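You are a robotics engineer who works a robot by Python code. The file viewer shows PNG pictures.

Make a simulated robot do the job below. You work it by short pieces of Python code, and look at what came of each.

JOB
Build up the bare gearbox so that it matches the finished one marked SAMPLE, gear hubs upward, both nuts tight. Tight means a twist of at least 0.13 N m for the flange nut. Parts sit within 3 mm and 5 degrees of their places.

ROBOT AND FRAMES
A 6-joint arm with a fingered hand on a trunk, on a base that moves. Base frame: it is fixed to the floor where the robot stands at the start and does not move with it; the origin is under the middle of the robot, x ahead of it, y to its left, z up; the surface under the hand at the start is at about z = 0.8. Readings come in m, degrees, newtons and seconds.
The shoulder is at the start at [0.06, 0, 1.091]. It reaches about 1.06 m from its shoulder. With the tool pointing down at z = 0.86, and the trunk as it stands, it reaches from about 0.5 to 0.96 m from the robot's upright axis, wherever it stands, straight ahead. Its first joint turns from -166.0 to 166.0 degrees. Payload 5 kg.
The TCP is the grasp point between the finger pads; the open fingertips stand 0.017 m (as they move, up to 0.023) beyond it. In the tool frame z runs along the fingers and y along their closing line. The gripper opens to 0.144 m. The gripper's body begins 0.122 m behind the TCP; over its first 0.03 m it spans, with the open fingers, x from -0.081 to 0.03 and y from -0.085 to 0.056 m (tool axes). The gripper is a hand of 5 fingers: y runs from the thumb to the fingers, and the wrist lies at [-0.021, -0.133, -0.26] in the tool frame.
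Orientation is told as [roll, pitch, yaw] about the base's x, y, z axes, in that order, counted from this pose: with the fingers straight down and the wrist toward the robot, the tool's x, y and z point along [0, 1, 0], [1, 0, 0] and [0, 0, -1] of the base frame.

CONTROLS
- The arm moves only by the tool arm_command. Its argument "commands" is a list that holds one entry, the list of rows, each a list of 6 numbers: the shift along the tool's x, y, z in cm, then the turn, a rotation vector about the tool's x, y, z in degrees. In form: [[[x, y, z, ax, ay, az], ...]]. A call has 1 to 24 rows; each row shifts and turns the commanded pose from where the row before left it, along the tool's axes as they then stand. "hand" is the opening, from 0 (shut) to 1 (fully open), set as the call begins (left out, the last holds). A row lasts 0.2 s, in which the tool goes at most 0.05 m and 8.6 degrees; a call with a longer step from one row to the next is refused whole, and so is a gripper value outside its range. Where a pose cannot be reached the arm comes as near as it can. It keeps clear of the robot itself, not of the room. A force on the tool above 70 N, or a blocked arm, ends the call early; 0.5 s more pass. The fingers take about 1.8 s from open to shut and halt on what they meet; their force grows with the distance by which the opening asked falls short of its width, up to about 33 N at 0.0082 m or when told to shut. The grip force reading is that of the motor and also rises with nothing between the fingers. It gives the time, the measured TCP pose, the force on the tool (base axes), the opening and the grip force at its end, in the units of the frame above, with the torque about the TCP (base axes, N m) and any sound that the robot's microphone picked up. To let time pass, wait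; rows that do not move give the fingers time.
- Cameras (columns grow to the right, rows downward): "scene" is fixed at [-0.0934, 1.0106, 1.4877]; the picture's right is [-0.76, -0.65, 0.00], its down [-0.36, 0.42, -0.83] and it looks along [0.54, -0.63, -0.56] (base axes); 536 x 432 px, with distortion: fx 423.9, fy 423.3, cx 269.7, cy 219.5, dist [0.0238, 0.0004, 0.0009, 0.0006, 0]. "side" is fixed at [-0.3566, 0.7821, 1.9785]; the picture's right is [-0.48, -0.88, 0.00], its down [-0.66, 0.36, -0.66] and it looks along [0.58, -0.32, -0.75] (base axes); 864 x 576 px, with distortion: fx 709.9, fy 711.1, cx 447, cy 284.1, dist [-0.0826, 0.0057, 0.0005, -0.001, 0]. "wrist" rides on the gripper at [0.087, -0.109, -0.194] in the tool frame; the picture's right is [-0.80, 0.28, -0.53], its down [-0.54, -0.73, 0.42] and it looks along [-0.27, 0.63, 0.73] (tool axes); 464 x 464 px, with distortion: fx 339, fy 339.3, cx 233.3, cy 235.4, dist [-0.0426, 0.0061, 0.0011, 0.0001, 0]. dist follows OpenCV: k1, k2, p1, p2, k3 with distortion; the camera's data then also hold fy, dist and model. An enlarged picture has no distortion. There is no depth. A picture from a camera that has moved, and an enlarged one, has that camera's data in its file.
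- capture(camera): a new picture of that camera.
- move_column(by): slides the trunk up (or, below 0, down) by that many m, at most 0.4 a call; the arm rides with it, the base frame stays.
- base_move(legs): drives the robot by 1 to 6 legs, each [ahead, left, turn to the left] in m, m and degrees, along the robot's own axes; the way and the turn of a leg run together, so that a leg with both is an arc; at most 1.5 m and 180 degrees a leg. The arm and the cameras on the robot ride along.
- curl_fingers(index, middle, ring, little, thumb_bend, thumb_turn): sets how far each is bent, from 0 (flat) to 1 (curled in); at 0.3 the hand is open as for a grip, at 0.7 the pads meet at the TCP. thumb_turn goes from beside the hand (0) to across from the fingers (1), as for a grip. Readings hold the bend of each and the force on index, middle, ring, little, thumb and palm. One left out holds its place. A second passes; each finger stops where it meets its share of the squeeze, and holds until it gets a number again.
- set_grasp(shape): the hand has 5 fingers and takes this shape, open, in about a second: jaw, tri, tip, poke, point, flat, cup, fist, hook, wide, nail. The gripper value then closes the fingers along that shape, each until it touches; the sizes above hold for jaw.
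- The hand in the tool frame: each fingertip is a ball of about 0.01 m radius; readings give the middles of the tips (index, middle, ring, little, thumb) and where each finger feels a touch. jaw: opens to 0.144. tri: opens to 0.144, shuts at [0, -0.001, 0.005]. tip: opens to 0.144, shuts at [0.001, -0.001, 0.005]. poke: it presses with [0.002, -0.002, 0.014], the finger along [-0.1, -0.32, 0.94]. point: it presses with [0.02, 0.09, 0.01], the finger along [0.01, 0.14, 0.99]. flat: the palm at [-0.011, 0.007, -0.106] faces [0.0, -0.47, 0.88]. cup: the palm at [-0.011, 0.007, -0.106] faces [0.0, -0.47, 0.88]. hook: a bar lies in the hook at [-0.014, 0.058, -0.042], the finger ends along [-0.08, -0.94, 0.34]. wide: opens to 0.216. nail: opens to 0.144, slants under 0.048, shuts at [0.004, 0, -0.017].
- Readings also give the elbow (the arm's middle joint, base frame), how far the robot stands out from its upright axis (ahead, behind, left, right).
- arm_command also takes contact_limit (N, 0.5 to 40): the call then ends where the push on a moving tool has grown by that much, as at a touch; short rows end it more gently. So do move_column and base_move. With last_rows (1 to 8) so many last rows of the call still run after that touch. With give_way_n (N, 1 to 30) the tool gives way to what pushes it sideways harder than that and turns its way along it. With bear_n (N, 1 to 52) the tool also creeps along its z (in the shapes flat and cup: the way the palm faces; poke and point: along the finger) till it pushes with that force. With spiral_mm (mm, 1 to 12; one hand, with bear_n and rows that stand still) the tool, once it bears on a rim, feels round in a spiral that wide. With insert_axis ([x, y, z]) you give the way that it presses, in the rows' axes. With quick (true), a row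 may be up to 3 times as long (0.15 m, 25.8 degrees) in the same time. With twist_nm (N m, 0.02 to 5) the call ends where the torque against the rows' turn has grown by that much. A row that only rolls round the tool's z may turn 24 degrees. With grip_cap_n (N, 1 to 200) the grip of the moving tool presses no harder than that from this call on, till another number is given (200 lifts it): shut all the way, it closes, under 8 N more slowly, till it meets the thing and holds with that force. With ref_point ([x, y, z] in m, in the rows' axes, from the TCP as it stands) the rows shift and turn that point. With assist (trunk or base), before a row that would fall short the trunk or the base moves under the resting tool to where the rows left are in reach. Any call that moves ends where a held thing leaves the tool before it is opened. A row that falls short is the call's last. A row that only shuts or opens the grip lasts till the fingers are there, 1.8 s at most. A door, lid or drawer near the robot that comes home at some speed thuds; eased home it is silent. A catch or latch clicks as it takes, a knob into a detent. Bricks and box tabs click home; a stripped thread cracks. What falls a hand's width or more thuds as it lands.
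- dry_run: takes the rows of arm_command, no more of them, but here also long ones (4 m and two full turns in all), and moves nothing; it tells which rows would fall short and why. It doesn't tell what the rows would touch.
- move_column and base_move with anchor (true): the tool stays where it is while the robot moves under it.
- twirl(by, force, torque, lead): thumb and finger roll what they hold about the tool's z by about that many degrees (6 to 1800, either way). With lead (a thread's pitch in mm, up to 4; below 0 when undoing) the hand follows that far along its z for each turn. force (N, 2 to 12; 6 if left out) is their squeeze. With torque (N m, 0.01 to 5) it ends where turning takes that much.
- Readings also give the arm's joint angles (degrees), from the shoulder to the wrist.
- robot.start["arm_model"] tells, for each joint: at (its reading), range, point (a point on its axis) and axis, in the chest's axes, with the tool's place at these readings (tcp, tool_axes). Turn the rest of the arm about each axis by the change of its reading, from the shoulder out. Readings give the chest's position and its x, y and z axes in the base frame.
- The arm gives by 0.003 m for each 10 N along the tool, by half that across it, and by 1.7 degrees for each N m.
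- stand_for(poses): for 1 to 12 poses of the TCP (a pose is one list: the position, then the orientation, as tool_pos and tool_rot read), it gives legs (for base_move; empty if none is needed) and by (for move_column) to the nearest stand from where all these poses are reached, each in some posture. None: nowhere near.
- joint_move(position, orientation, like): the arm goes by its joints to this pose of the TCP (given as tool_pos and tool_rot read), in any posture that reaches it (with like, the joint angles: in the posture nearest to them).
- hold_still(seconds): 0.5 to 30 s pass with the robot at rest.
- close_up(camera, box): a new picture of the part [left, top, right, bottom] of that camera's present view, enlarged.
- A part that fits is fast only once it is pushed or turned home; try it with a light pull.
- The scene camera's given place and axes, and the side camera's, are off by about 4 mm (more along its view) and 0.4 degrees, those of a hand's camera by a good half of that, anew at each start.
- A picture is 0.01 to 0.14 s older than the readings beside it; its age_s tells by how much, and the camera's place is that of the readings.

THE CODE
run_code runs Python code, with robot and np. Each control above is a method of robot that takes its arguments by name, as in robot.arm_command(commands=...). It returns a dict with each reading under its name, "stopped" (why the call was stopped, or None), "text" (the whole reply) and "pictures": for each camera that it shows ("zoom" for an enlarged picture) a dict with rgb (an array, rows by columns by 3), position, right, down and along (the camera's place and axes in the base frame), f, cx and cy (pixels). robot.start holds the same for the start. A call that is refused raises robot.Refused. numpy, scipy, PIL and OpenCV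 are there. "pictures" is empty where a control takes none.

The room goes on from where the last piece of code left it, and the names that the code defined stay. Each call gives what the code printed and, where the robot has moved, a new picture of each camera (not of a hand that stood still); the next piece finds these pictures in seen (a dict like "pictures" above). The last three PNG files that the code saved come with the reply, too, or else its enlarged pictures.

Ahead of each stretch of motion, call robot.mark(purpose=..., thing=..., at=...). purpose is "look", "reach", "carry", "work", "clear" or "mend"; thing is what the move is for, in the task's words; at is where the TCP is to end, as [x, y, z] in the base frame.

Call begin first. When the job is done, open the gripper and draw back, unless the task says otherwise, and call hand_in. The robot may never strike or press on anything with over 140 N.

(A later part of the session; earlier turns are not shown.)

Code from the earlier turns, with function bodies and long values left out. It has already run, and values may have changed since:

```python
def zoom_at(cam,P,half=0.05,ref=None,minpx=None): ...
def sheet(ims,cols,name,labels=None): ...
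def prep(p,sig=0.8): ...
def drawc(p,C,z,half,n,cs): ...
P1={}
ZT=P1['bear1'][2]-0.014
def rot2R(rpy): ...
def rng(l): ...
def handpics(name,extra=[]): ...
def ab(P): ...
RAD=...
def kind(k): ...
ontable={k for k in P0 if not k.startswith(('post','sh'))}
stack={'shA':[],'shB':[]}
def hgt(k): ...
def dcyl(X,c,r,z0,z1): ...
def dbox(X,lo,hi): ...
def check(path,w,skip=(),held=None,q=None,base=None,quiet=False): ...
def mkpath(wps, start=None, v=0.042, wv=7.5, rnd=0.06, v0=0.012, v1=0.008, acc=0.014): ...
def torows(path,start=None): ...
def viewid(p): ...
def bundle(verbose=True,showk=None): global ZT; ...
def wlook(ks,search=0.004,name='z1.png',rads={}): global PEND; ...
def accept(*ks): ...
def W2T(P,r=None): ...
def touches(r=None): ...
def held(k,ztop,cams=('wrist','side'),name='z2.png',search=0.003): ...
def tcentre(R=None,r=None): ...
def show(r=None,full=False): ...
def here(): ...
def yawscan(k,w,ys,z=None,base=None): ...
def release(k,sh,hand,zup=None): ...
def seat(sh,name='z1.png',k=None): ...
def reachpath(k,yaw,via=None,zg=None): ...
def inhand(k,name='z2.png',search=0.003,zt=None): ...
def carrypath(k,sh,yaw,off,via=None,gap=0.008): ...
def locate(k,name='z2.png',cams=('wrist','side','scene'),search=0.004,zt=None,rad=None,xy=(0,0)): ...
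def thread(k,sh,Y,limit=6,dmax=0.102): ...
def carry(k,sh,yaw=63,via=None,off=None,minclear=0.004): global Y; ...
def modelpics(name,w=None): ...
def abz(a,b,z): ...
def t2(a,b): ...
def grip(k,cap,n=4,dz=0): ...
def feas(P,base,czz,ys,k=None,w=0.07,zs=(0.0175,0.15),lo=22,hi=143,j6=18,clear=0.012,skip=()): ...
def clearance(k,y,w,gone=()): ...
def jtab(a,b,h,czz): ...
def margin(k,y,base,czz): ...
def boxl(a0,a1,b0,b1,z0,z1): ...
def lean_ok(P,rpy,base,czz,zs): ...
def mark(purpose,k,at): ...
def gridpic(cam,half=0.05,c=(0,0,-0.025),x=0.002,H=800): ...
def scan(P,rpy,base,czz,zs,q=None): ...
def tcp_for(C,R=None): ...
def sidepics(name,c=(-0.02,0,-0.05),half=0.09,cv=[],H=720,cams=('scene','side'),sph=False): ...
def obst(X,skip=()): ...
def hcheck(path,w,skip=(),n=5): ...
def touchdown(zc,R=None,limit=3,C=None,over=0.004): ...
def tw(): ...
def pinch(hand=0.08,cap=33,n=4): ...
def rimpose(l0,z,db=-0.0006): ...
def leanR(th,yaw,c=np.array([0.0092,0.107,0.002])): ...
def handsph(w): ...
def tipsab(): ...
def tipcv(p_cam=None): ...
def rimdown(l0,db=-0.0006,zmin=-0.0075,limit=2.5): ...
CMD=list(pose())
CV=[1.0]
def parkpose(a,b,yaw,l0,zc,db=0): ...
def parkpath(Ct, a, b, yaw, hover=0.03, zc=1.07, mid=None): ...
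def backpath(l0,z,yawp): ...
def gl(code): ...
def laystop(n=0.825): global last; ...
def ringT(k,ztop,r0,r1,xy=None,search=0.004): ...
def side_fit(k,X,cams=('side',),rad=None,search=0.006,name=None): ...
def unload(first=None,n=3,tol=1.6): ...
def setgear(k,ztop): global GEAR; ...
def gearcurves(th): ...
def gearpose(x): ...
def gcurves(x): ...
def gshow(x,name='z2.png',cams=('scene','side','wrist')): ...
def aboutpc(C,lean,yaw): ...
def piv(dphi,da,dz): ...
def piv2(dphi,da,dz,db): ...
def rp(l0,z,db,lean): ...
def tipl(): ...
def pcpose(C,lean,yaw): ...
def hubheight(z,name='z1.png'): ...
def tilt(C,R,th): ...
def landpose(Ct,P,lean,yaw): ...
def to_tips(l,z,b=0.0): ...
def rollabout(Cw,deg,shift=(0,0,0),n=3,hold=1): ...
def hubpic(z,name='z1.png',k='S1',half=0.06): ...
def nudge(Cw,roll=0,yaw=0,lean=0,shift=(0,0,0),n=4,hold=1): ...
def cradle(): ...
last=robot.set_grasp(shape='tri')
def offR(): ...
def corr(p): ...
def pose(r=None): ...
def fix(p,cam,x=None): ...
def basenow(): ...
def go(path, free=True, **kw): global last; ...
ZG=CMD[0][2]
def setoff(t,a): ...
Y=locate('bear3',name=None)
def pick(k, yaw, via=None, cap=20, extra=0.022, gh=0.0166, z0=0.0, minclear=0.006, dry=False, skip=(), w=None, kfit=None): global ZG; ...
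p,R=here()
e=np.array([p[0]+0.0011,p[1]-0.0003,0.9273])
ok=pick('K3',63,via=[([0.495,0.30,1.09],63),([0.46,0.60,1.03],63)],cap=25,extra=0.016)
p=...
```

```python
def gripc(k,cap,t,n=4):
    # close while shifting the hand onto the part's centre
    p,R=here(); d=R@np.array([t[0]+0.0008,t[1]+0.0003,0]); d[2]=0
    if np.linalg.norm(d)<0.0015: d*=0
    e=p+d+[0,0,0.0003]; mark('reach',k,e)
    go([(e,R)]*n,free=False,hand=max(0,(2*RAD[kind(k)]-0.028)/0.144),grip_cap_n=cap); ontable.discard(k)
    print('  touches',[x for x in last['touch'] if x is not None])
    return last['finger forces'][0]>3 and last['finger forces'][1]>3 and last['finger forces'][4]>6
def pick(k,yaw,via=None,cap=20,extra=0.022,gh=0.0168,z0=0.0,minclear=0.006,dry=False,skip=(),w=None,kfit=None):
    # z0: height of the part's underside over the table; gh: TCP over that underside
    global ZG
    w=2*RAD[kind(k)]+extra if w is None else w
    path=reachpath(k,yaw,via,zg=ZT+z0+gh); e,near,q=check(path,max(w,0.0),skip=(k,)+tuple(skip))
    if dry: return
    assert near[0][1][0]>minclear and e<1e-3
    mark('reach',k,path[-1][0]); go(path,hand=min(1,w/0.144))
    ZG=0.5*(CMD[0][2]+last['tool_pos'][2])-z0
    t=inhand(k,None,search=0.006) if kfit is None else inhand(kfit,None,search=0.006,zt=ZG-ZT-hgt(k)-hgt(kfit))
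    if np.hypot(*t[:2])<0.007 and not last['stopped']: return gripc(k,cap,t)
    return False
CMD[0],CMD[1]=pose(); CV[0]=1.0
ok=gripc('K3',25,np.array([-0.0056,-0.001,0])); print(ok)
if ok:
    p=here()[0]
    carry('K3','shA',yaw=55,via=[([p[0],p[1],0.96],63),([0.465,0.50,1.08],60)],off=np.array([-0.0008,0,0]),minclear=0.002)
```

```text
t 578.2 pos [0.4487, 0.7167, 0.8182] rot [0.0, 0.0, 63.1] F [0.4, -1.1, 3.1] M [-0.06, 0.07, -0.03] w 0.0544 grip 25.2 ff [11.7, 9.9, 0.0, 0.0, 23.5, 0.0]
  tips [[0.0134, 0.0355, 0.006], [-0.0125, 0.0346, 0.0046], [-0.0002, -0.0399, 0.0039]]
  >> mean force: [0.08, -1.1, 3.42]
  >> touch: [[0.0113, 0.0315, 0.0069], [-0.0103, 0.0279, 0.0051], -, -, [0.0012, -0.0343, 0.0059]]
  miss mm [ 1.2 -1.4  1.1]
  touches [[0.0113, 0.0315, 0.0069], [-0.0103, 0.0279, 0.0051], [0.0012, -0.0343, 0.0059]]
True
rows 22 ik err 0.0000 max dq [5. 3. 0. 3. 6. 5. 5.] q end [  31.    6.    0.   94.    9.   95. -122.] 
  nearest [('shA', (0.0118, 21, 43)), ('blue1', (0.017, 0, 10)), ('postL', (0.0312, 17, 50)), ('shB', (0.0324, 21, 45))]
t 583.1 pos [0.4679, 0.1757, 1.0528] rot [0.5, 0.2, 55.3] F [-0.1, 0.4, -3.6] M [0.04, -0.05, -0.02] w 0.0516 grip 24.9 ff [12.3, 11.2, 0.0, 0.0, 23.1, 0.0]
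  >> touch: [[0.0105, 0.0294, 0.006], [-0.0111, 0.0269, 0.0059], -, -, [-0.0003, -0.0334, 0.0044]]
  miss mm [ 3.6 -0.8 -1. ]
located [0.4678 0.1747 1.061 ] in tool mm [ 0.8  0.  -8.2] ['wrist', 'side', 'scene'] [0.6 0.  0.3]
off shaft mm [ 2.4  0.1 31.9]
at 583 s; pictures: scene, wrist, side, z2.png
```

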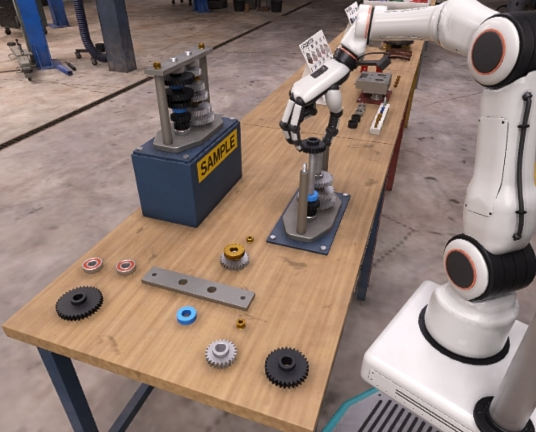

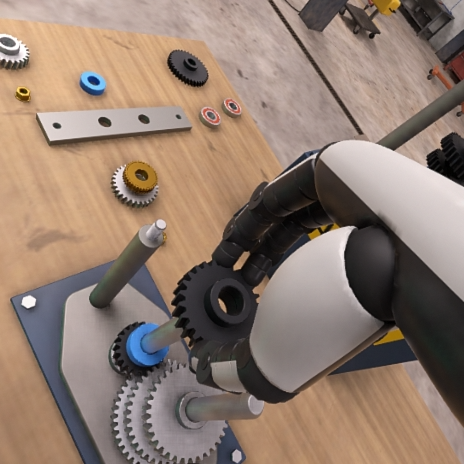

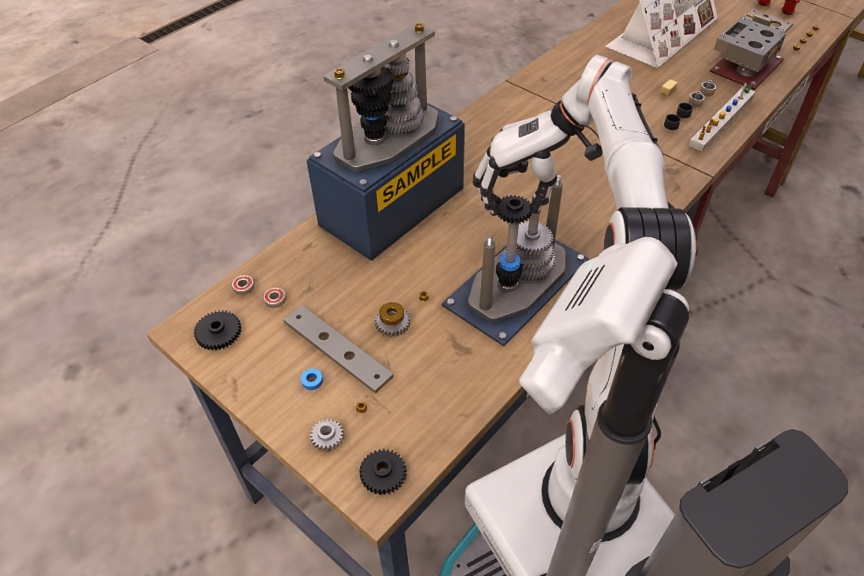

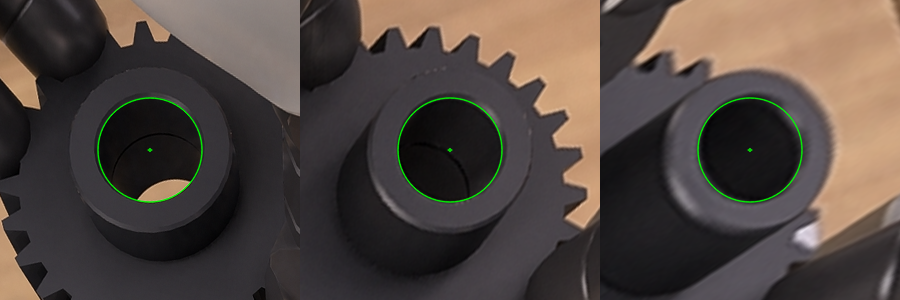

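```python
ok=thread('K3','shA',Y,limit=8); print(ok)
if ok:
    release('K3','shA',0.46,zup=1.06); seat('shA')
    X=side_fit('brass1',P1['brass1'],cams=('side','scene'),name='z2.png'); P1['brass1']=np.mean(X,0)
```

```text
rows 10 ik err 0.0000 max dq [0. 1. 0. 2. 1. 3. 1.] q end [  31.   11.    0.  106.   18.   79. -126.] 
  nearest [('on_S3', (0.0072, 9, 10)), ('shB', (0.0099, 9, 19)), ('postL', (0.0249, 9, 2)), ('on_brass2', (0.029, 9, 10))]
t 588.6 pos [0.4655, 0.177, 0.9289] rot [0.3, 0.1, 55.2] F [3.9, 3.3, -2.6] M [0.04, -0.1, -0.04] w 0.0511 grip 25.0 ff [14.7, 14.3, 0.0, 0.0, 22.2, 0.0]
  >> touch: [[0.0099, 0.0289, 0.0065], [-0.0097, 0.0286, 0.0052], -, -, [0.0, -0.0328, 0.0033]]
  miss mm [1.6 1.  1.8]
left to slide mm 7.6
True
t 592.3 pos [0.4654, 0.1749, 1.0598] rot [0.1, 0.1, 55.4] F [-0.3, 0.7, -0.5] M [0.01, -0.02, -0.02] w 0.0653 grip 0.1 ff [0.1, 0.0, 0.0, 0.0, 0.0, 0.0]
  tips [[0.0109, 0.0426, 0.0064], [-0.0133, 0.0448, 0.0061], [0.0002, -0.0459, 0.0044]]
  miss mm [ 1.4 -1.1 -0.2]
side brass1 [0.5108 0.4317 0.8391] [0.3 0.2 0. ]
scene brass1 [0.5108 0.4315 0.8391] [ 0.4 -0.   0. ]
at 592 s; pictures: scene, wrist, side, z1.png, z2.png
```

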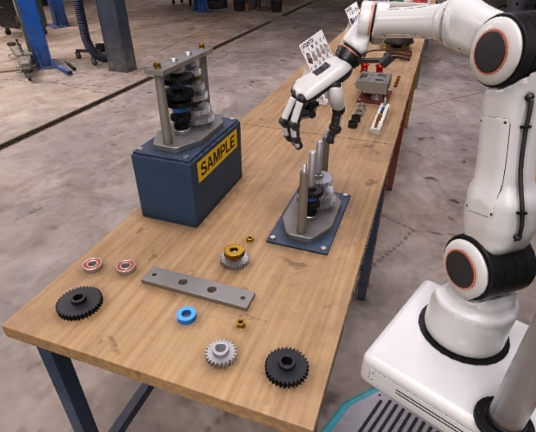

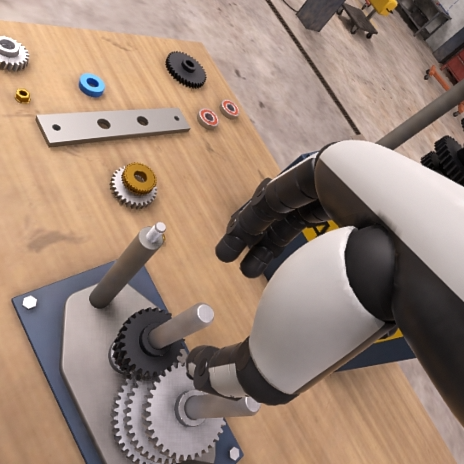

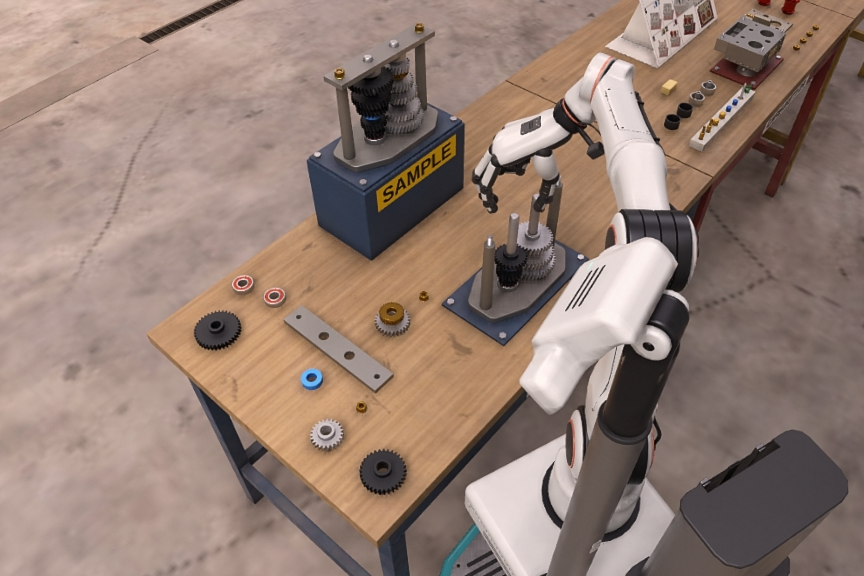

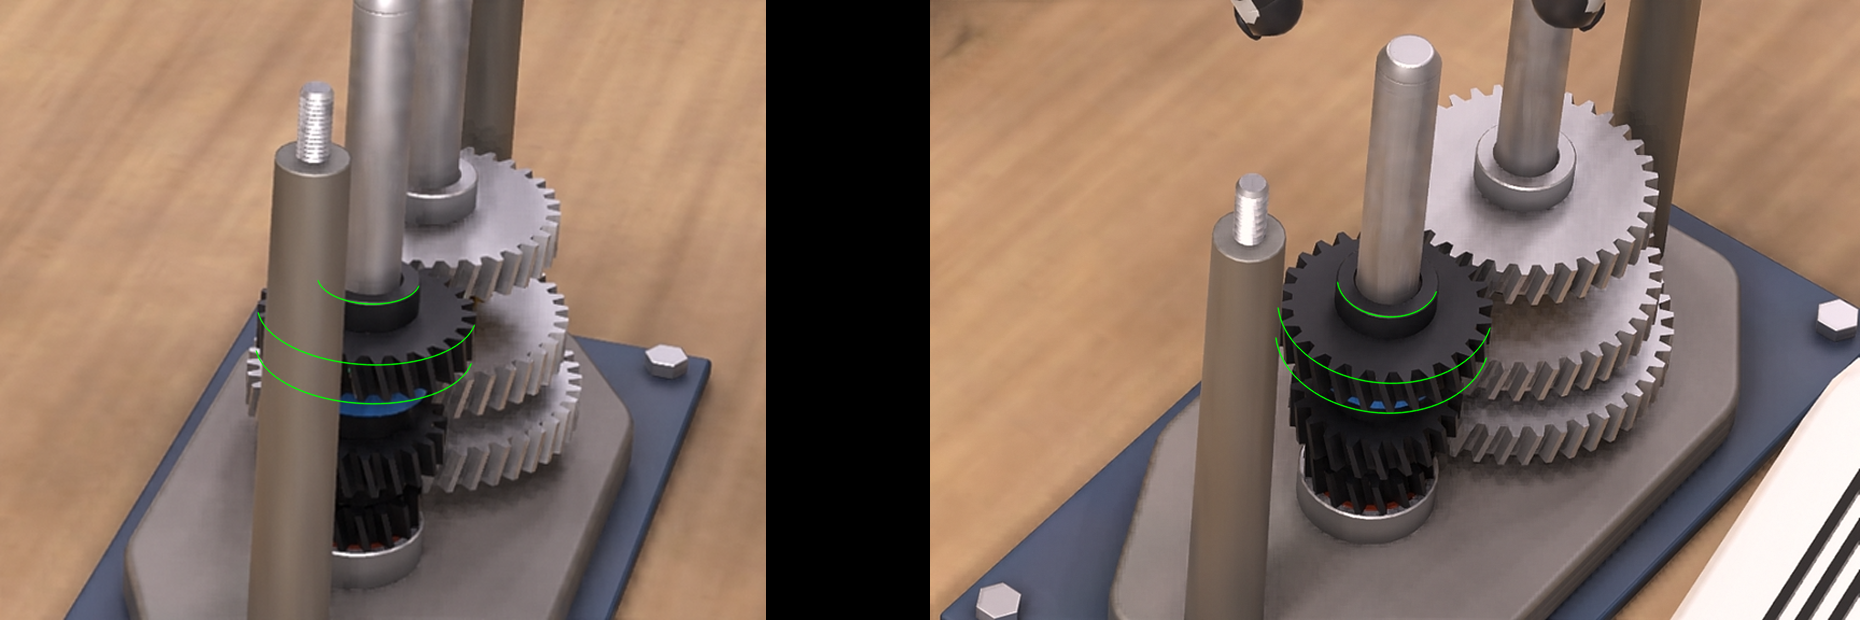

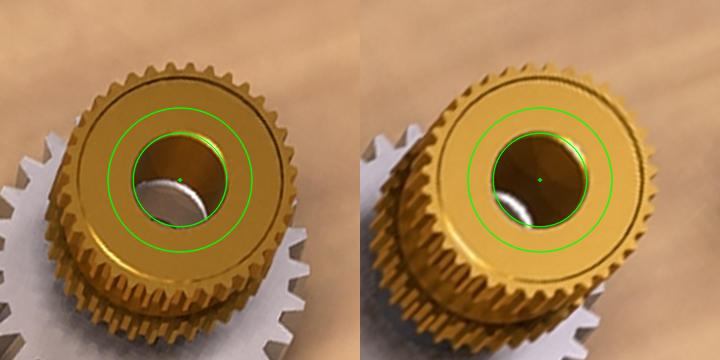

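```python
B1=P1['brass1']; ims=[]
for cam in ('side','scene'):
    raw=zoom_at(cam,B1-[0,0,0.015],0.05); prep(raw); p=fix(raw,cam)
    c=np.r_[B1[:2],ZT+0.014]
    ims.append(drawc(p,c,c[2],0.05,700,[(c,0.037),(c,0.0315)]))
sheet(ims,2,'z1.png')
```

```text
at 592 s; pictures: z1.png
```

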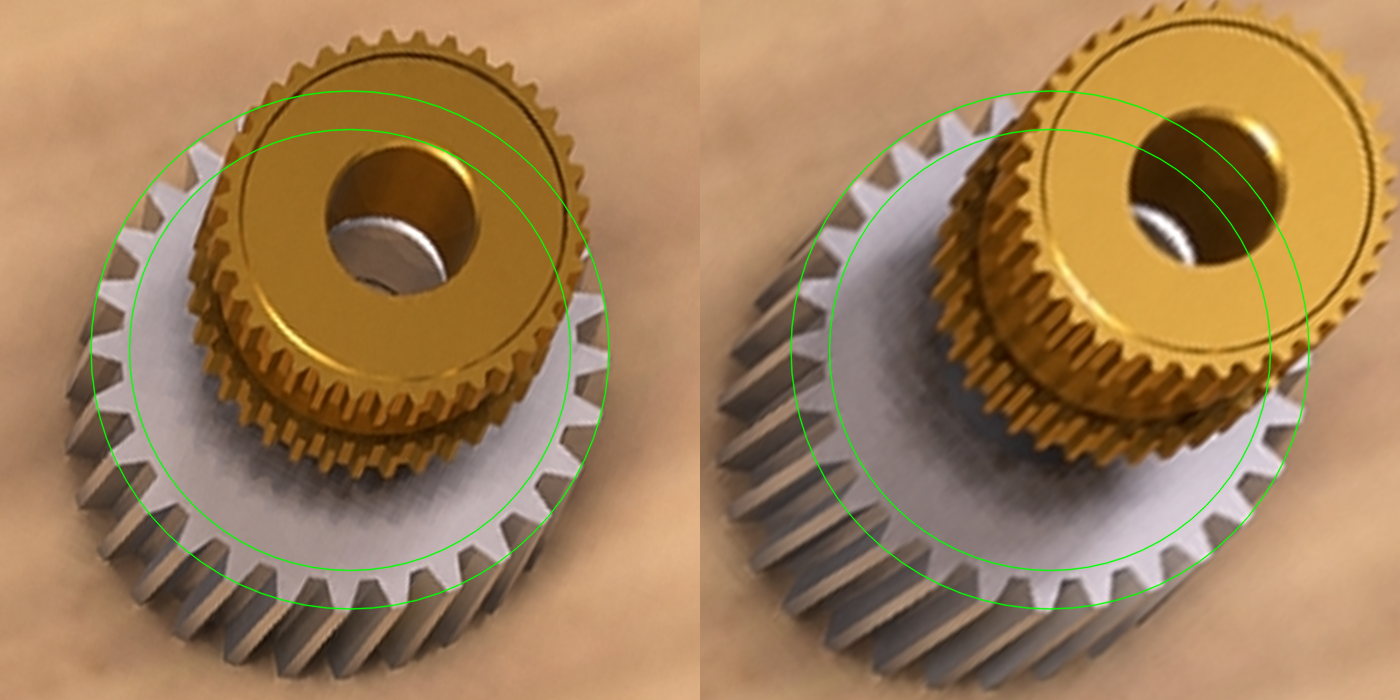

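```python
MEND=True; P1['S4']=np.r_[B1[:2],ZT+0.025]
ok=pick('S4',63,via=[([0.505,0.39,1.08],61)],cap=28,extra=0.018,kfit='brass1'); print(ok)
if ok:
    p=here()[0]; off=np.array([-0.0006,-0.0004,0]); X=P1['shB']; e=X-rot2R([0,0,63])@off; zb=ZG-ZT
    path=mkpath([([p[0],p[1],1.0],63),([p[0]-0.003,p[1]-0.07,1.085],63),([e[0],e[1],1.087],63),([e[0],e[1],X[2]+zb+0.008],63)],start=here(),v=0.034,rnd=[0.06,0.06,0.03],v0=0.005,v1=0.005,acc=0.008)
    err,near,q=check(path,0.074,held=0.037); assert near[0][1][0]>0.002
    mark('carry','S4',path[-1][0]); go(path)
    Y=locate('brass1',zt=zb-0.039); print('off shaft',((Y-P1['shB'])*1000).round(1))
```

```text
rows 15 ik err 0.0000 max dq [5. 3. 0. 3. 4. 6. 4.] q end [  -0.   19.    0.  113.   39.   50. -114.] 
  nearest [('postL', (0.0143, 14, 44)), ('shA', (0.0219, 1, 10)), ('plate', (0.0368, 14, 1)), ('nut2', (0.0452, 13, 10))]
t 595.7 pos [0.5101, 0.4334, 0.8169] rot [-0.2, 0.1, 63.2] F [0.5, -1.0, 2.8] M [0.13, -0.05, 0.04] w 0.0921 grip 0.0 ff [1.4, 1.0, 0.0, 0.0, 0.0, 0.0]
  tips [[0.0116, 0.057, 0.0062], [-0.0125, 0.0559, 0.0055], [-0.0007, -0.0572, 0.004]]
  >> touch: [[0.0179, 0.0593, 0.0169], [-0.0198, 0.0553, 0.0169], -, -, -]
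  miss mm [1.1 0.1 0. ]
in tool mm [  0.8  -1.6 -22.2] [9.9, 10.9, 22.3, 23.1]
t 597.0 pos [0.508, 0.4329, 0.817] rot [-0.2, 0.0, 63.1] F [1.3, -0.2, 1.3] M [0.19, -0.05, -0.02] w 0.0579 grip 28.1 ff [13.2, 11.2, 0.0, 0.0, 21.9, 0.0]
  tips [[0.0128, 0.0385, 0.0057], [-0.0131, 0.0388, 0.0048], [-0.0003, -0.0433, 0.0038]]
  >> mean force: [0.79, 0.41, 2.79]
  >> touch: [[0.0119, 0.0338, 0.0083], [-0.0101, 0.0322, 0.0056], -, -, [0.0005, -0.0345, 0.0035]]
  miss mm [ 0.6  0.  -0.2]
  touches [[0.0119, 0.0338, 0.0083], [-0.0101, 0.0322, 0.0056], [0.0005, -0.0345, 0.0035]]
True
rows 21 ik err 0.0000 max dq [4. 3. 0. 3. 4. 5. 4.] q end [  35.   19.    0.   77.    1.  110. -136.] 
  nearest [('shB', (0.0141, 20, 44)), ('postL', (0.0169, 0, 60)), ('shA', (0.0254, 20, 0)), ('postR', (0.0363, 20, 45))]
t 601.7 pos [0.4932, 0.1057, 1.0529] rot [-0.1, 0.1, 63.2] F [0.0, -0.9, -6.5] M [-0.01, -0.01, 0.04] w 0.0545 grip 28.8 ff [14.3, 14.1, 0.1, 0.0, 27.5, 0.0]
  >> touch: [[0.0102, 0.0309, 0.0065], [-0.0094, 0.0323, 0.0064], -, -, [0.0009, -0.0339, 0.0042]]
  miss mm [ 2.2 -0.8 -1. ]
located [0.4928 0.1041 1.0743] in tool mm [  0.4  -0.4 -21.4] ['wrist', 'side', 'scene'] [0.7 0.  0.2]
off shaft [ 1.2 -0.2 45.2]
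at 602 s; pictures: scene, wrist, side, z2.png
```

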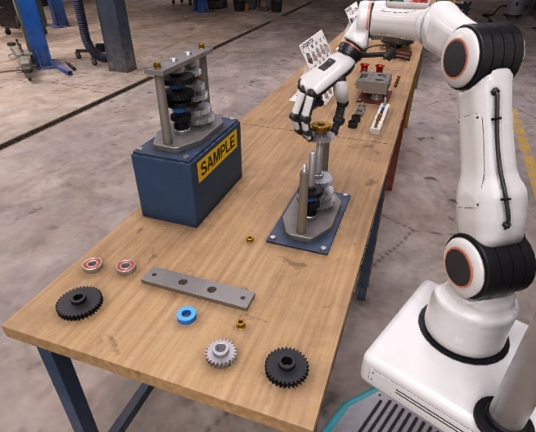

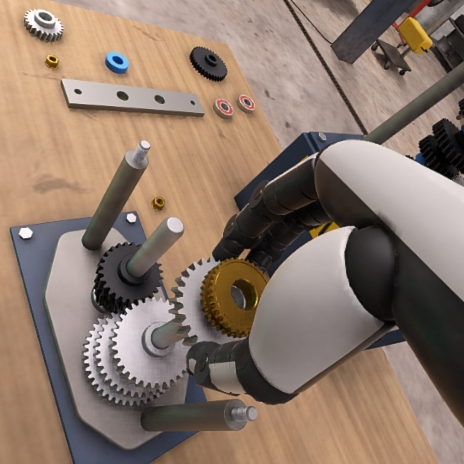

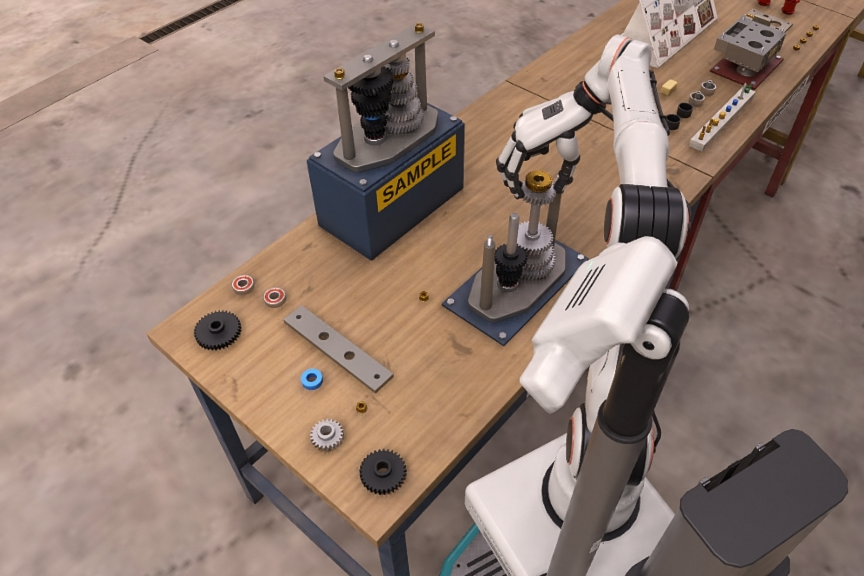

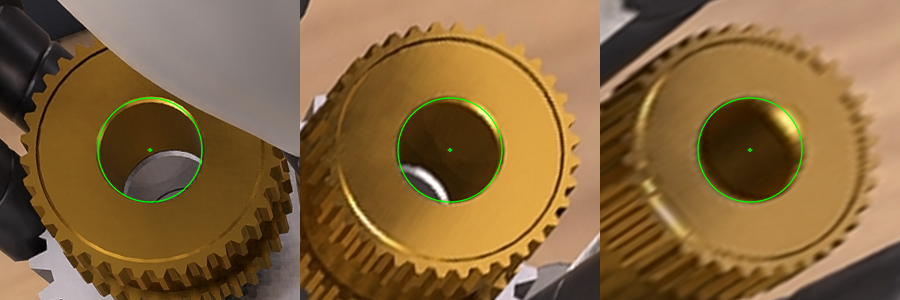

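```python
ok=thread('S4','shB',Y-[0,0,0.014],limit=8); print(ok)
if ok or last['tool_pos'][2]<0.952:
    release('S4','shB',0.52,zup=1.062); stack['shB'].append('brass1'); seat('shB'); MEND=False
    print(P1['K4'])
    for yw in (80,90,100,110,120):
        via=[([0.44,0.25,1.09],63+(yw-63)*0.3),([0.26,0.58,1.03],yw)]
        print(yw); pick('K4',yw,via=via,extra=0.018,dry=True)
        print(robot.dry_run(commands=[torows(reachpath('K4',yw,via,zg=ZT+0.0168),tuple(CMD))[:24]])['text'][:100])
```

```text
rows 9 ik err 0.0000 max dq [0. 1. 0. 2. 1. 3. 0.] q end [  35.   22.    0.   88.    9.   94. -137.] 
  nearest [('on_K3', (0.0127, 8, 0)), ('shA', (0.0171, 8, 2)), ('postR', (0.023, 8, 19)), ('on_blue2', (0.0311, 8, 0))]
t 606.4 pos [0.4924, 0.1055, 0.9474] rot [-0.2, 0.1, 63.2] F [2.3, 0.7, -4.6] M [0.03, -0.07, 0.01] w 0.0541 grip 28.3 ff [14.8, 15.3, 0.1, 0.0, 26.8, 0.1]
  >> touch: [[0.0113, 0.0312, 0.0058], [-0.0109, 0.032, 0.0062], -, -, [0.0004, -0.0352, 0.0041]]
  miss mm [ 1.7 -0.9 -0.9]
left to slide mm 0.1
True
t 609.3 pos [0.4905, 0.1055, 1.0623] rot [-0.2, 0.1, 63.2] F [-0.5, -0.4, 0.2] M [-0.02, 0.0, -0.01] w 0.0747 grip 0.1 ff [0.1, 0.0, 0.0, 0.0, 0.0, 0.0]
  tips [[0.013, 0.0476, 0.0057], [-0.0137, 0.0478, 0.0065], [0.0008, -0.0496, 0.0047]]
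  miss mm [-0.2 -0.9  0.3]
[0.21049702 0.59926391 0.82522102]
80
rows 22 ik err 0.0315 max dq [7. 4. 0. 5. 9. 7. 7.] q end [ -36.  -12.    0.  147.   54.   33. -106.] 
  nearest [('shA', (0.028, 0, 0)), ('shB', (0.0364, 1, 10)), ('postL', (0.0405, 3, 0)), ('S5', (0.0523, 21, 5))]
would fall short: row 20, 21 (row 20: joint 3 at its end (1 is at the shoulder); short by 0.026 m an
90
rows 22 ik err 0.0000 max dq [6. 4. 0. 5. 7. 7. 6.] q end [ -34.   -8.    0.  146.   50.   41. -116.] 
  nearest [('shA', (0.0278, 0, 0)), ('shB', (0.0361, 1, 10)), ('postL', (0.0396, 3, 0)), ('postR', (0.0547, 0, 10))]
every row is in reach
fingertips at the last pose, as now bent (base frame): [[0.193, 0.647, 0.812],
100
rows 22 ik err 0.0000 max dq [6. 4. 0. 5. 6. 7. 5.] q end [ -32.   -5.    0.  143.   44.   49. -125.] 
  nearest [('shA', (0.0276, 0, 0)), ('shB', (0.0358, 1, 10)), ('postL', (0.0387, 3, 0)), ('postR', (0.0545, 0, 10))]
every row is in reach
fingertips at the last pose, as now bent (base frame): [[0.186, 0.644, 0.812],
110
rows 22 ik err 0.0000 max dq [6. 4. 0. 5. 5. 7. 4.] q end [ -32.   -1.    0.  139.   38.   56. -132.] 
  nearest [('shA', (0.0275, 0, 0)), ('shB', (0.0356, 1, 10)), ('postL', (0.0379, 3, 0)), ('postR', (0.0543, 0, 10))]
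every row is in reach
fingertips at the last pose, as now bent (base frame): [[0.178, 0.639, 0.812],
120
rows 22 ik err 0.0000 max dq [6. 4. 0. 5. 4. 7. 3.] q end [ -32.    2.    0.  135.   32.   62. -139.] 
  nearest [('shA', (0.0273, 0, 0)), ('shB', (0.0353, 1, 10)), ('postL', (0.0371, 3, 0)), ('postR', (0.0541, 0, 10))]
every row is in reach
fingertips at the last pose, as now bent (base frame): [[0.171, 0.634, 0.812],
at 609 s; pictures: scene, wrist, side, z1.png
```

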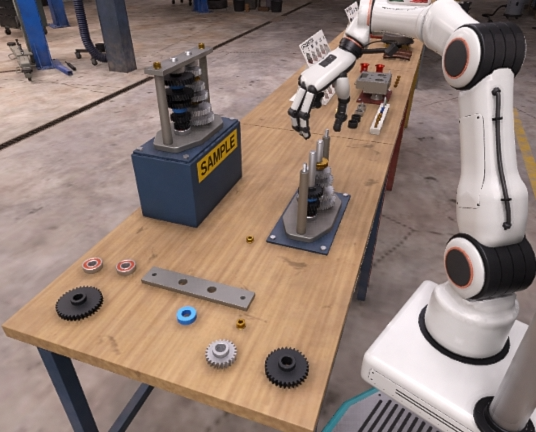

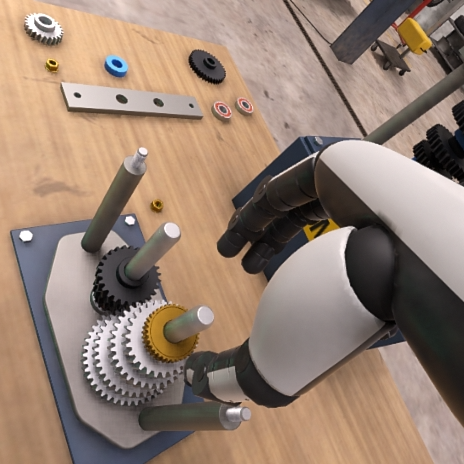

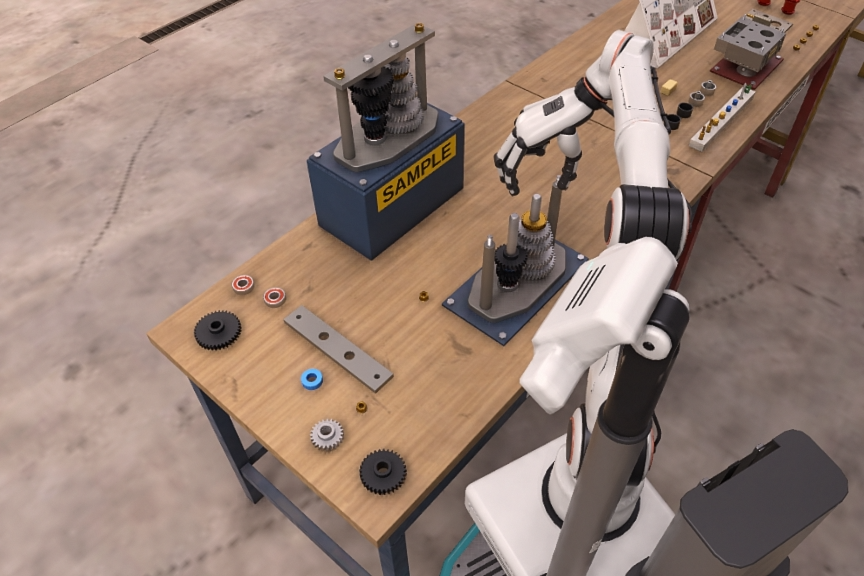

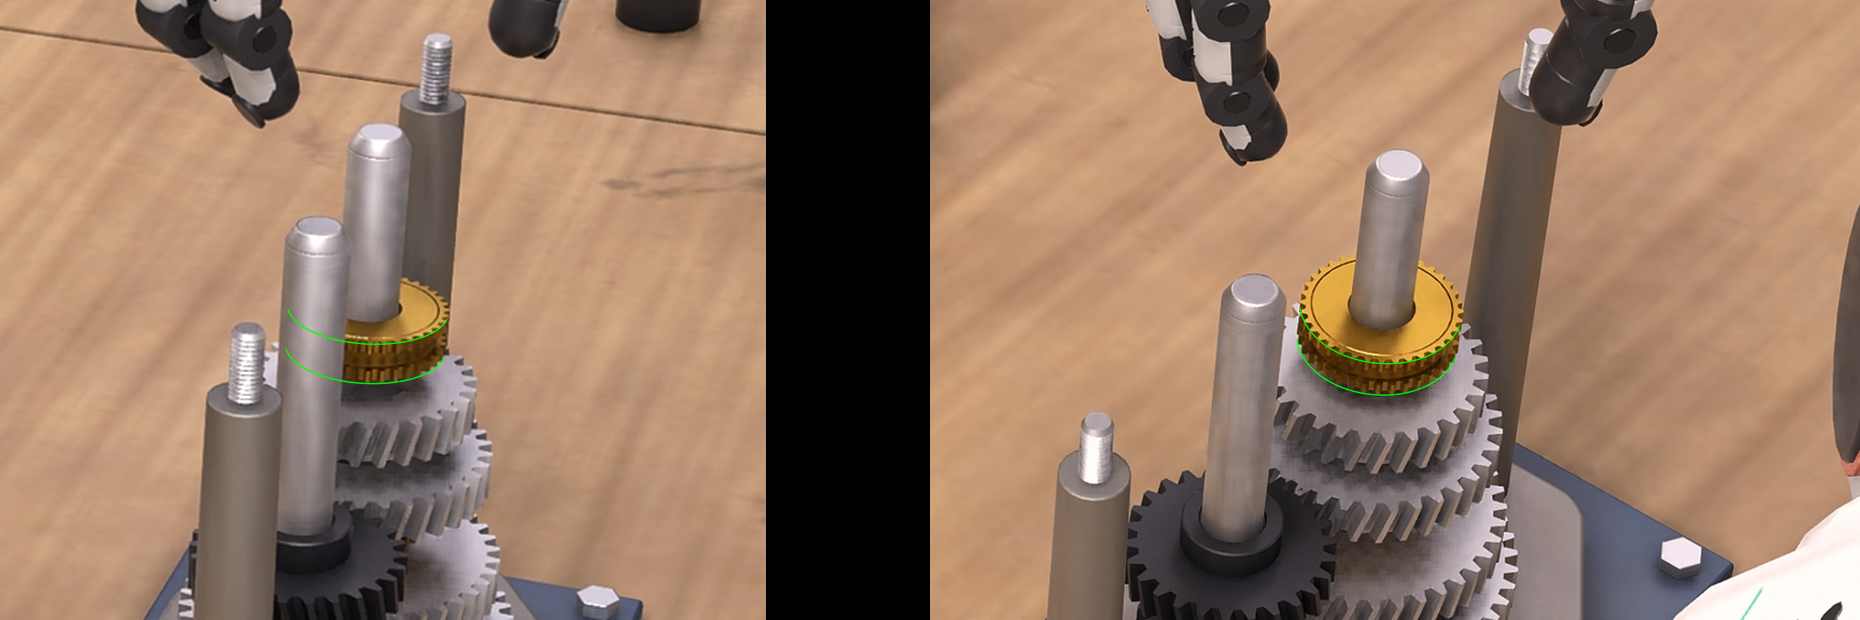

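```python
MEND=False; yw=108
ok=pick('K4',yw,via=[([0.44,0.25,1.09],63+(yw-63)*0.3),([0.26,0.58,1.03],yw)],cap=28,extra=0.018); print(ok)
if ok:
    p=here()[0]; via=[([p[0]+0.003,p[1],0.97],yw),([0.37,0.46,1.085],88)]
    print(robot.dry_run(commands=[torows(carrypath('K4','shA',56,np.zeros(3),via),tuple(CMD))[:24]])['text'][:60])
    carry('K4','shA',yaw=56,via=via,off=np.array([-0.0003,-0.0003,0]),minclear=0.002)
```

```text
rows 22 ik err 0.0000 max dq [6. 4. 0. 5. 5. 7. 4.] q end [ -32.   -2.    0.  140.   39.   54. -131.] 
  nearest [('shA', (0.0275, 0, 0)), ('shB', (0.0356, 1, 10)), ('postL', (0.038, 3, 0)), ('postR', (0.0544, 0, 10))]
t 614.6 pos [0.2065, 0.5991, 0.8175] rot [0.0, -0.2, 108.7] F [0.1, -0.6, 0.0] M [0.0, 0.02, -0.03] w 0.1039 grip 0.1 ff [0.0, 0.0, 0.0, 0.0, 0.0, 0.0]
  tips [[0.013, 0.0605, 0.0065], [-0.0125, 0.0606, 0.0041], [-0.0006, -0.0633, 0.0054]]
  miss mm [-1.4 -0.3  0.6]
in tool mm [-1.9 -1.  -7.8] [10.3, 16.5]
t 616.7 pos [0.2065, 0.5993, 0.8175] rot [-0.1, -0.1, 108.7] F [0.0, -0.1, 0.3] M [0.01, -0.03, -0.03] w 0.0674 grip 27.4 ff [13.4, 13.8, 0.1, 0.0, 26.4, 0.1]
  tips [[0.0128, 0.0435, 0.0054], [-0.0116, 0.0444, 0.0053], [0.0002, -0.0479, 0.0041]]
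  >> mean force: [0.12, 0.19, -0.13]
  >> touch: [[0.0114, 0.0376, 0.006], [-0.0122, 0.0365, 0.0065], -, -, [-0.0015, -0.0395, 0.0037]]
  miss mm [-0.9  0.   0.1]
  touches [[0.0114, 0.0376, 0.006], [-0.0122, 0.0365, 0.0065], [-0.0015, -0.0395, 0.0037]]
True
every row is in reach
fingertips at the last pose, as now be
rows 21 ik err 0.0000 max dq [5. 4. 0. 4. 5. 6. 4.] q end [  31.    7.    0.   93.    8.   96. -123.] 
  nearest [('shA', (0.019, 20, 45)), ('shB', (0.0253, 20, 45)), ('postL', (0.031, 20, 37)), ('S5', (0.058, 0, 43))]
t 622.2 pos [0.4653, 0.1772, 1.0556] rot [0.1, -0.3, 56.4] F [0.3, -0.1, -4.5] M [-0.02, 0.0, 0.02] w 0.0656 grip 28.1 ff [12.2, 14.1, 0.1, 0.1, 25.4, 0.0]
  >> touch: [[0.0108, 0.0373, 0.0064], [-0.0126, 0.0369, 0.0062], -, -, [-0.0017, -0.0389, 0.0051]]
  miss mm [0.4 0.7 1.3]
located [0.4684 0.1734 1.061 ] in tool mm [-3.5 -0.5 -5.4] ['wrist', 'side', 'scene'] [0.7 0.2 0.2]
off shaft mm [ 3.  -1.2 31.9]
at 622 s; pictures: scene, wrist, side, z2.png
```

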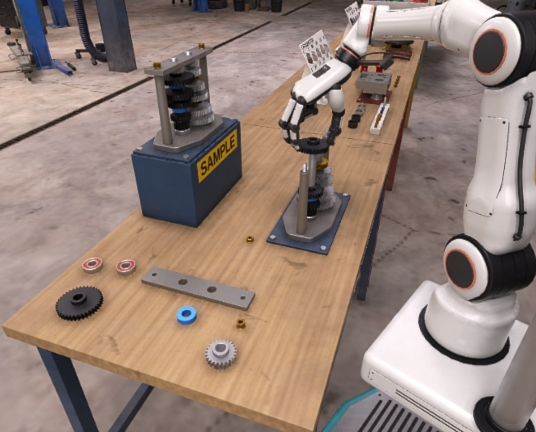

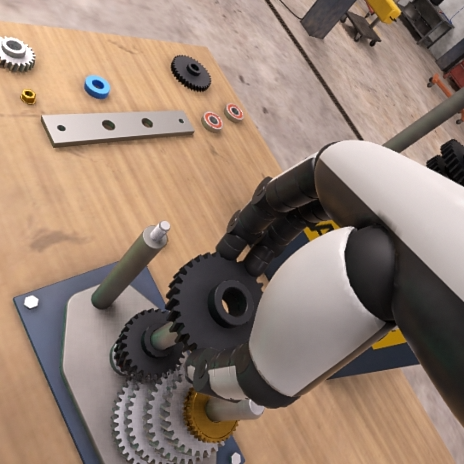

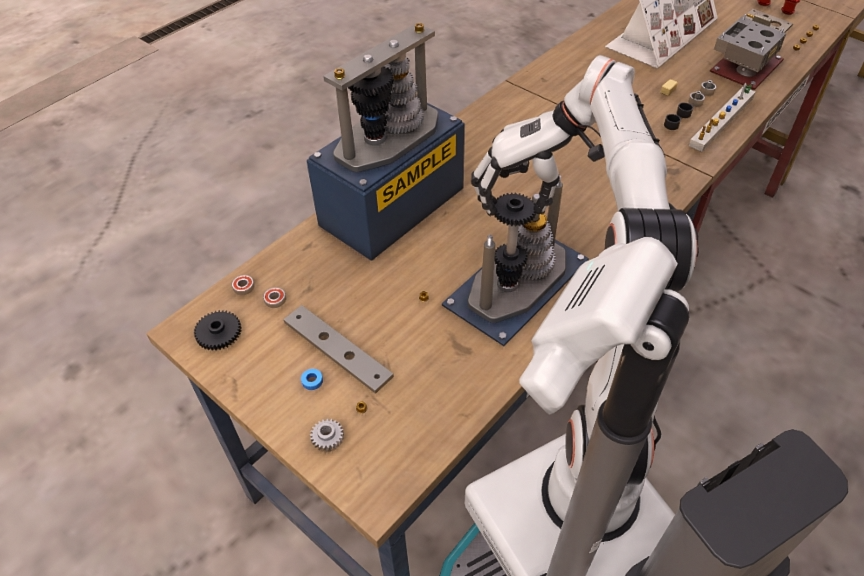

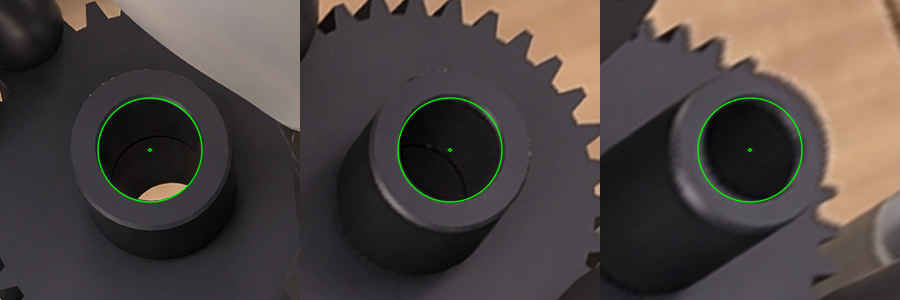

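```python
ok=thread('K4','shA',Y,limit=8); print(ok)
if ok or last['tool_pos'][2]<0.953:
    release('K4','shA',0.57,zup=1.06); seat('shA')
    for yw in (63,70,80):
        via=[([0.47,0.32,1.09],56+(yw-56)*0.4),([0.46,0.56,1.03],yw)]
        print(yw); pick('blue1',yw,via=via,extra=0.018,dry=True)
```

```text
rows 9 ik err 0.0000 max dq [0. 1. 0. 2. 1. 2. 1.] q end [  31.   10.    0.  105.   17.   82. -127.] 
  nearest [('shB', (0.012, 8, 19)), ('on_S4', (0.0169, 8, 10)), ('on_S3', (0.0203, 8, 10)), ('postL', (0.0221, 8, 2))]
t 625.4 pos [0.4599, 0.1754, 1.005] rot [-0.1, 0.0, 56.3] F [-4.4, -6.4, 0.2] M [-0.02, -0.01, 0.03] w 0.0432 grip 28.3 ff [0.1, 0.0, 0.0, 0.0, 7.0, 0.0]
  >> touch: [-, -, -, -, [-0.0016, -0.0066, -0.0011]]
  >> stopped in row 7: the force on the tool changed by as much as was asked; the commanded pose now lies on the row's line, as far along as the tool got
  miss mm [-2.2 -2.6 56.1]
left to slide mm 57.1
False
at 626 s; pictures: scene, wrist, side
```

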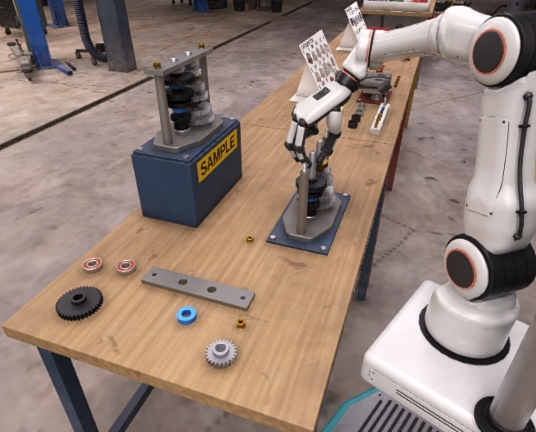

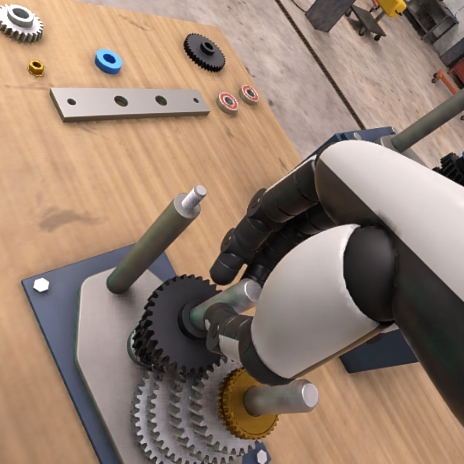

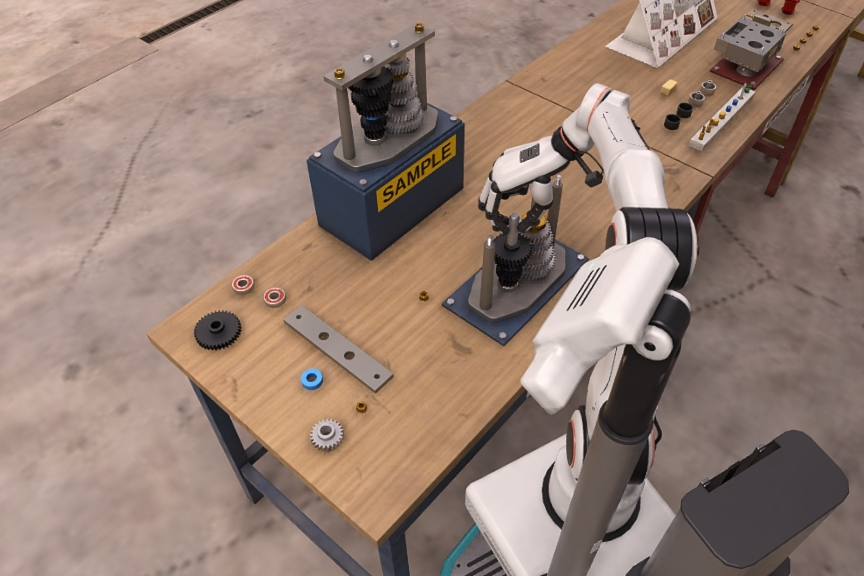

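```python
release('K4','shA',0.42,zup=1.06); seat('shA')
for yw in (63,70,80):
    via=[([0.47,0.32,1.09],56+(yw-56)*0.4),([0.46,0.56,1.03],yw)]
    print(yw); pick('blue1',yw,via=via,extra=0.018,dry=True)
```

```text
t 627.8 pos [0.4614, 0.1771, 1.0565] rot [0.1, -0.1, 56.4] F [-0.3, -0.5, 0.2] M [-0.05, 0.02, 0.01] w 0.0582 grip 0.1 ff [0.0, 0.0, 0.0, 0.0, 0.0, 0.1]
  tips [[0.0123, 0.0401, 0.0063], [-0.0124, 0.0402, 0.0062], [-0.0004, -0.0408, 0.0052]]
  miss mm [ 1.5  1.7 -3.5]
63
rows 19 ik err 0.0000 max dq [5. 3. 0. 2. 6. 6. 5.] q end [-26.  17.   0. 115.  46.  31. -90.] 
  nearest [('shA', (0.0202, 1, 10)), ('plate', (0.0227, 17, 10)), ('postL', (0.0295, 1, 0)), ('shB', (0.0541, 0, 10))]
70
rows 19 ik err 0.0000 max dq [5. 3. 0. 2. 6. 6. 4.] q end [-24.  19.   0. 113.  44.  38. -98.] 
  nearest [('plate', (0.0193, 17, 10)), ('shA', (0.02, 1, 10)), ('postL', (0.0291, 1, 0)), ('shB', (0.054, 0, 10))]
80
rows 19 ik err 0.0000 max dq [5. 3. 0. 2. 4. 6. 3.] q end [ -23.   22.    0.  109.   40.   47. -108.] 
  nearest [('plate', (0.0153, 18, 10)), ('shA', (0.0198, 1, 10)), ('postL', (0.0286, 1, 0)), ('shB', (0.0538, 0, 10))]
at 628 s; pictures: scene, wrist, side, z1.png
```

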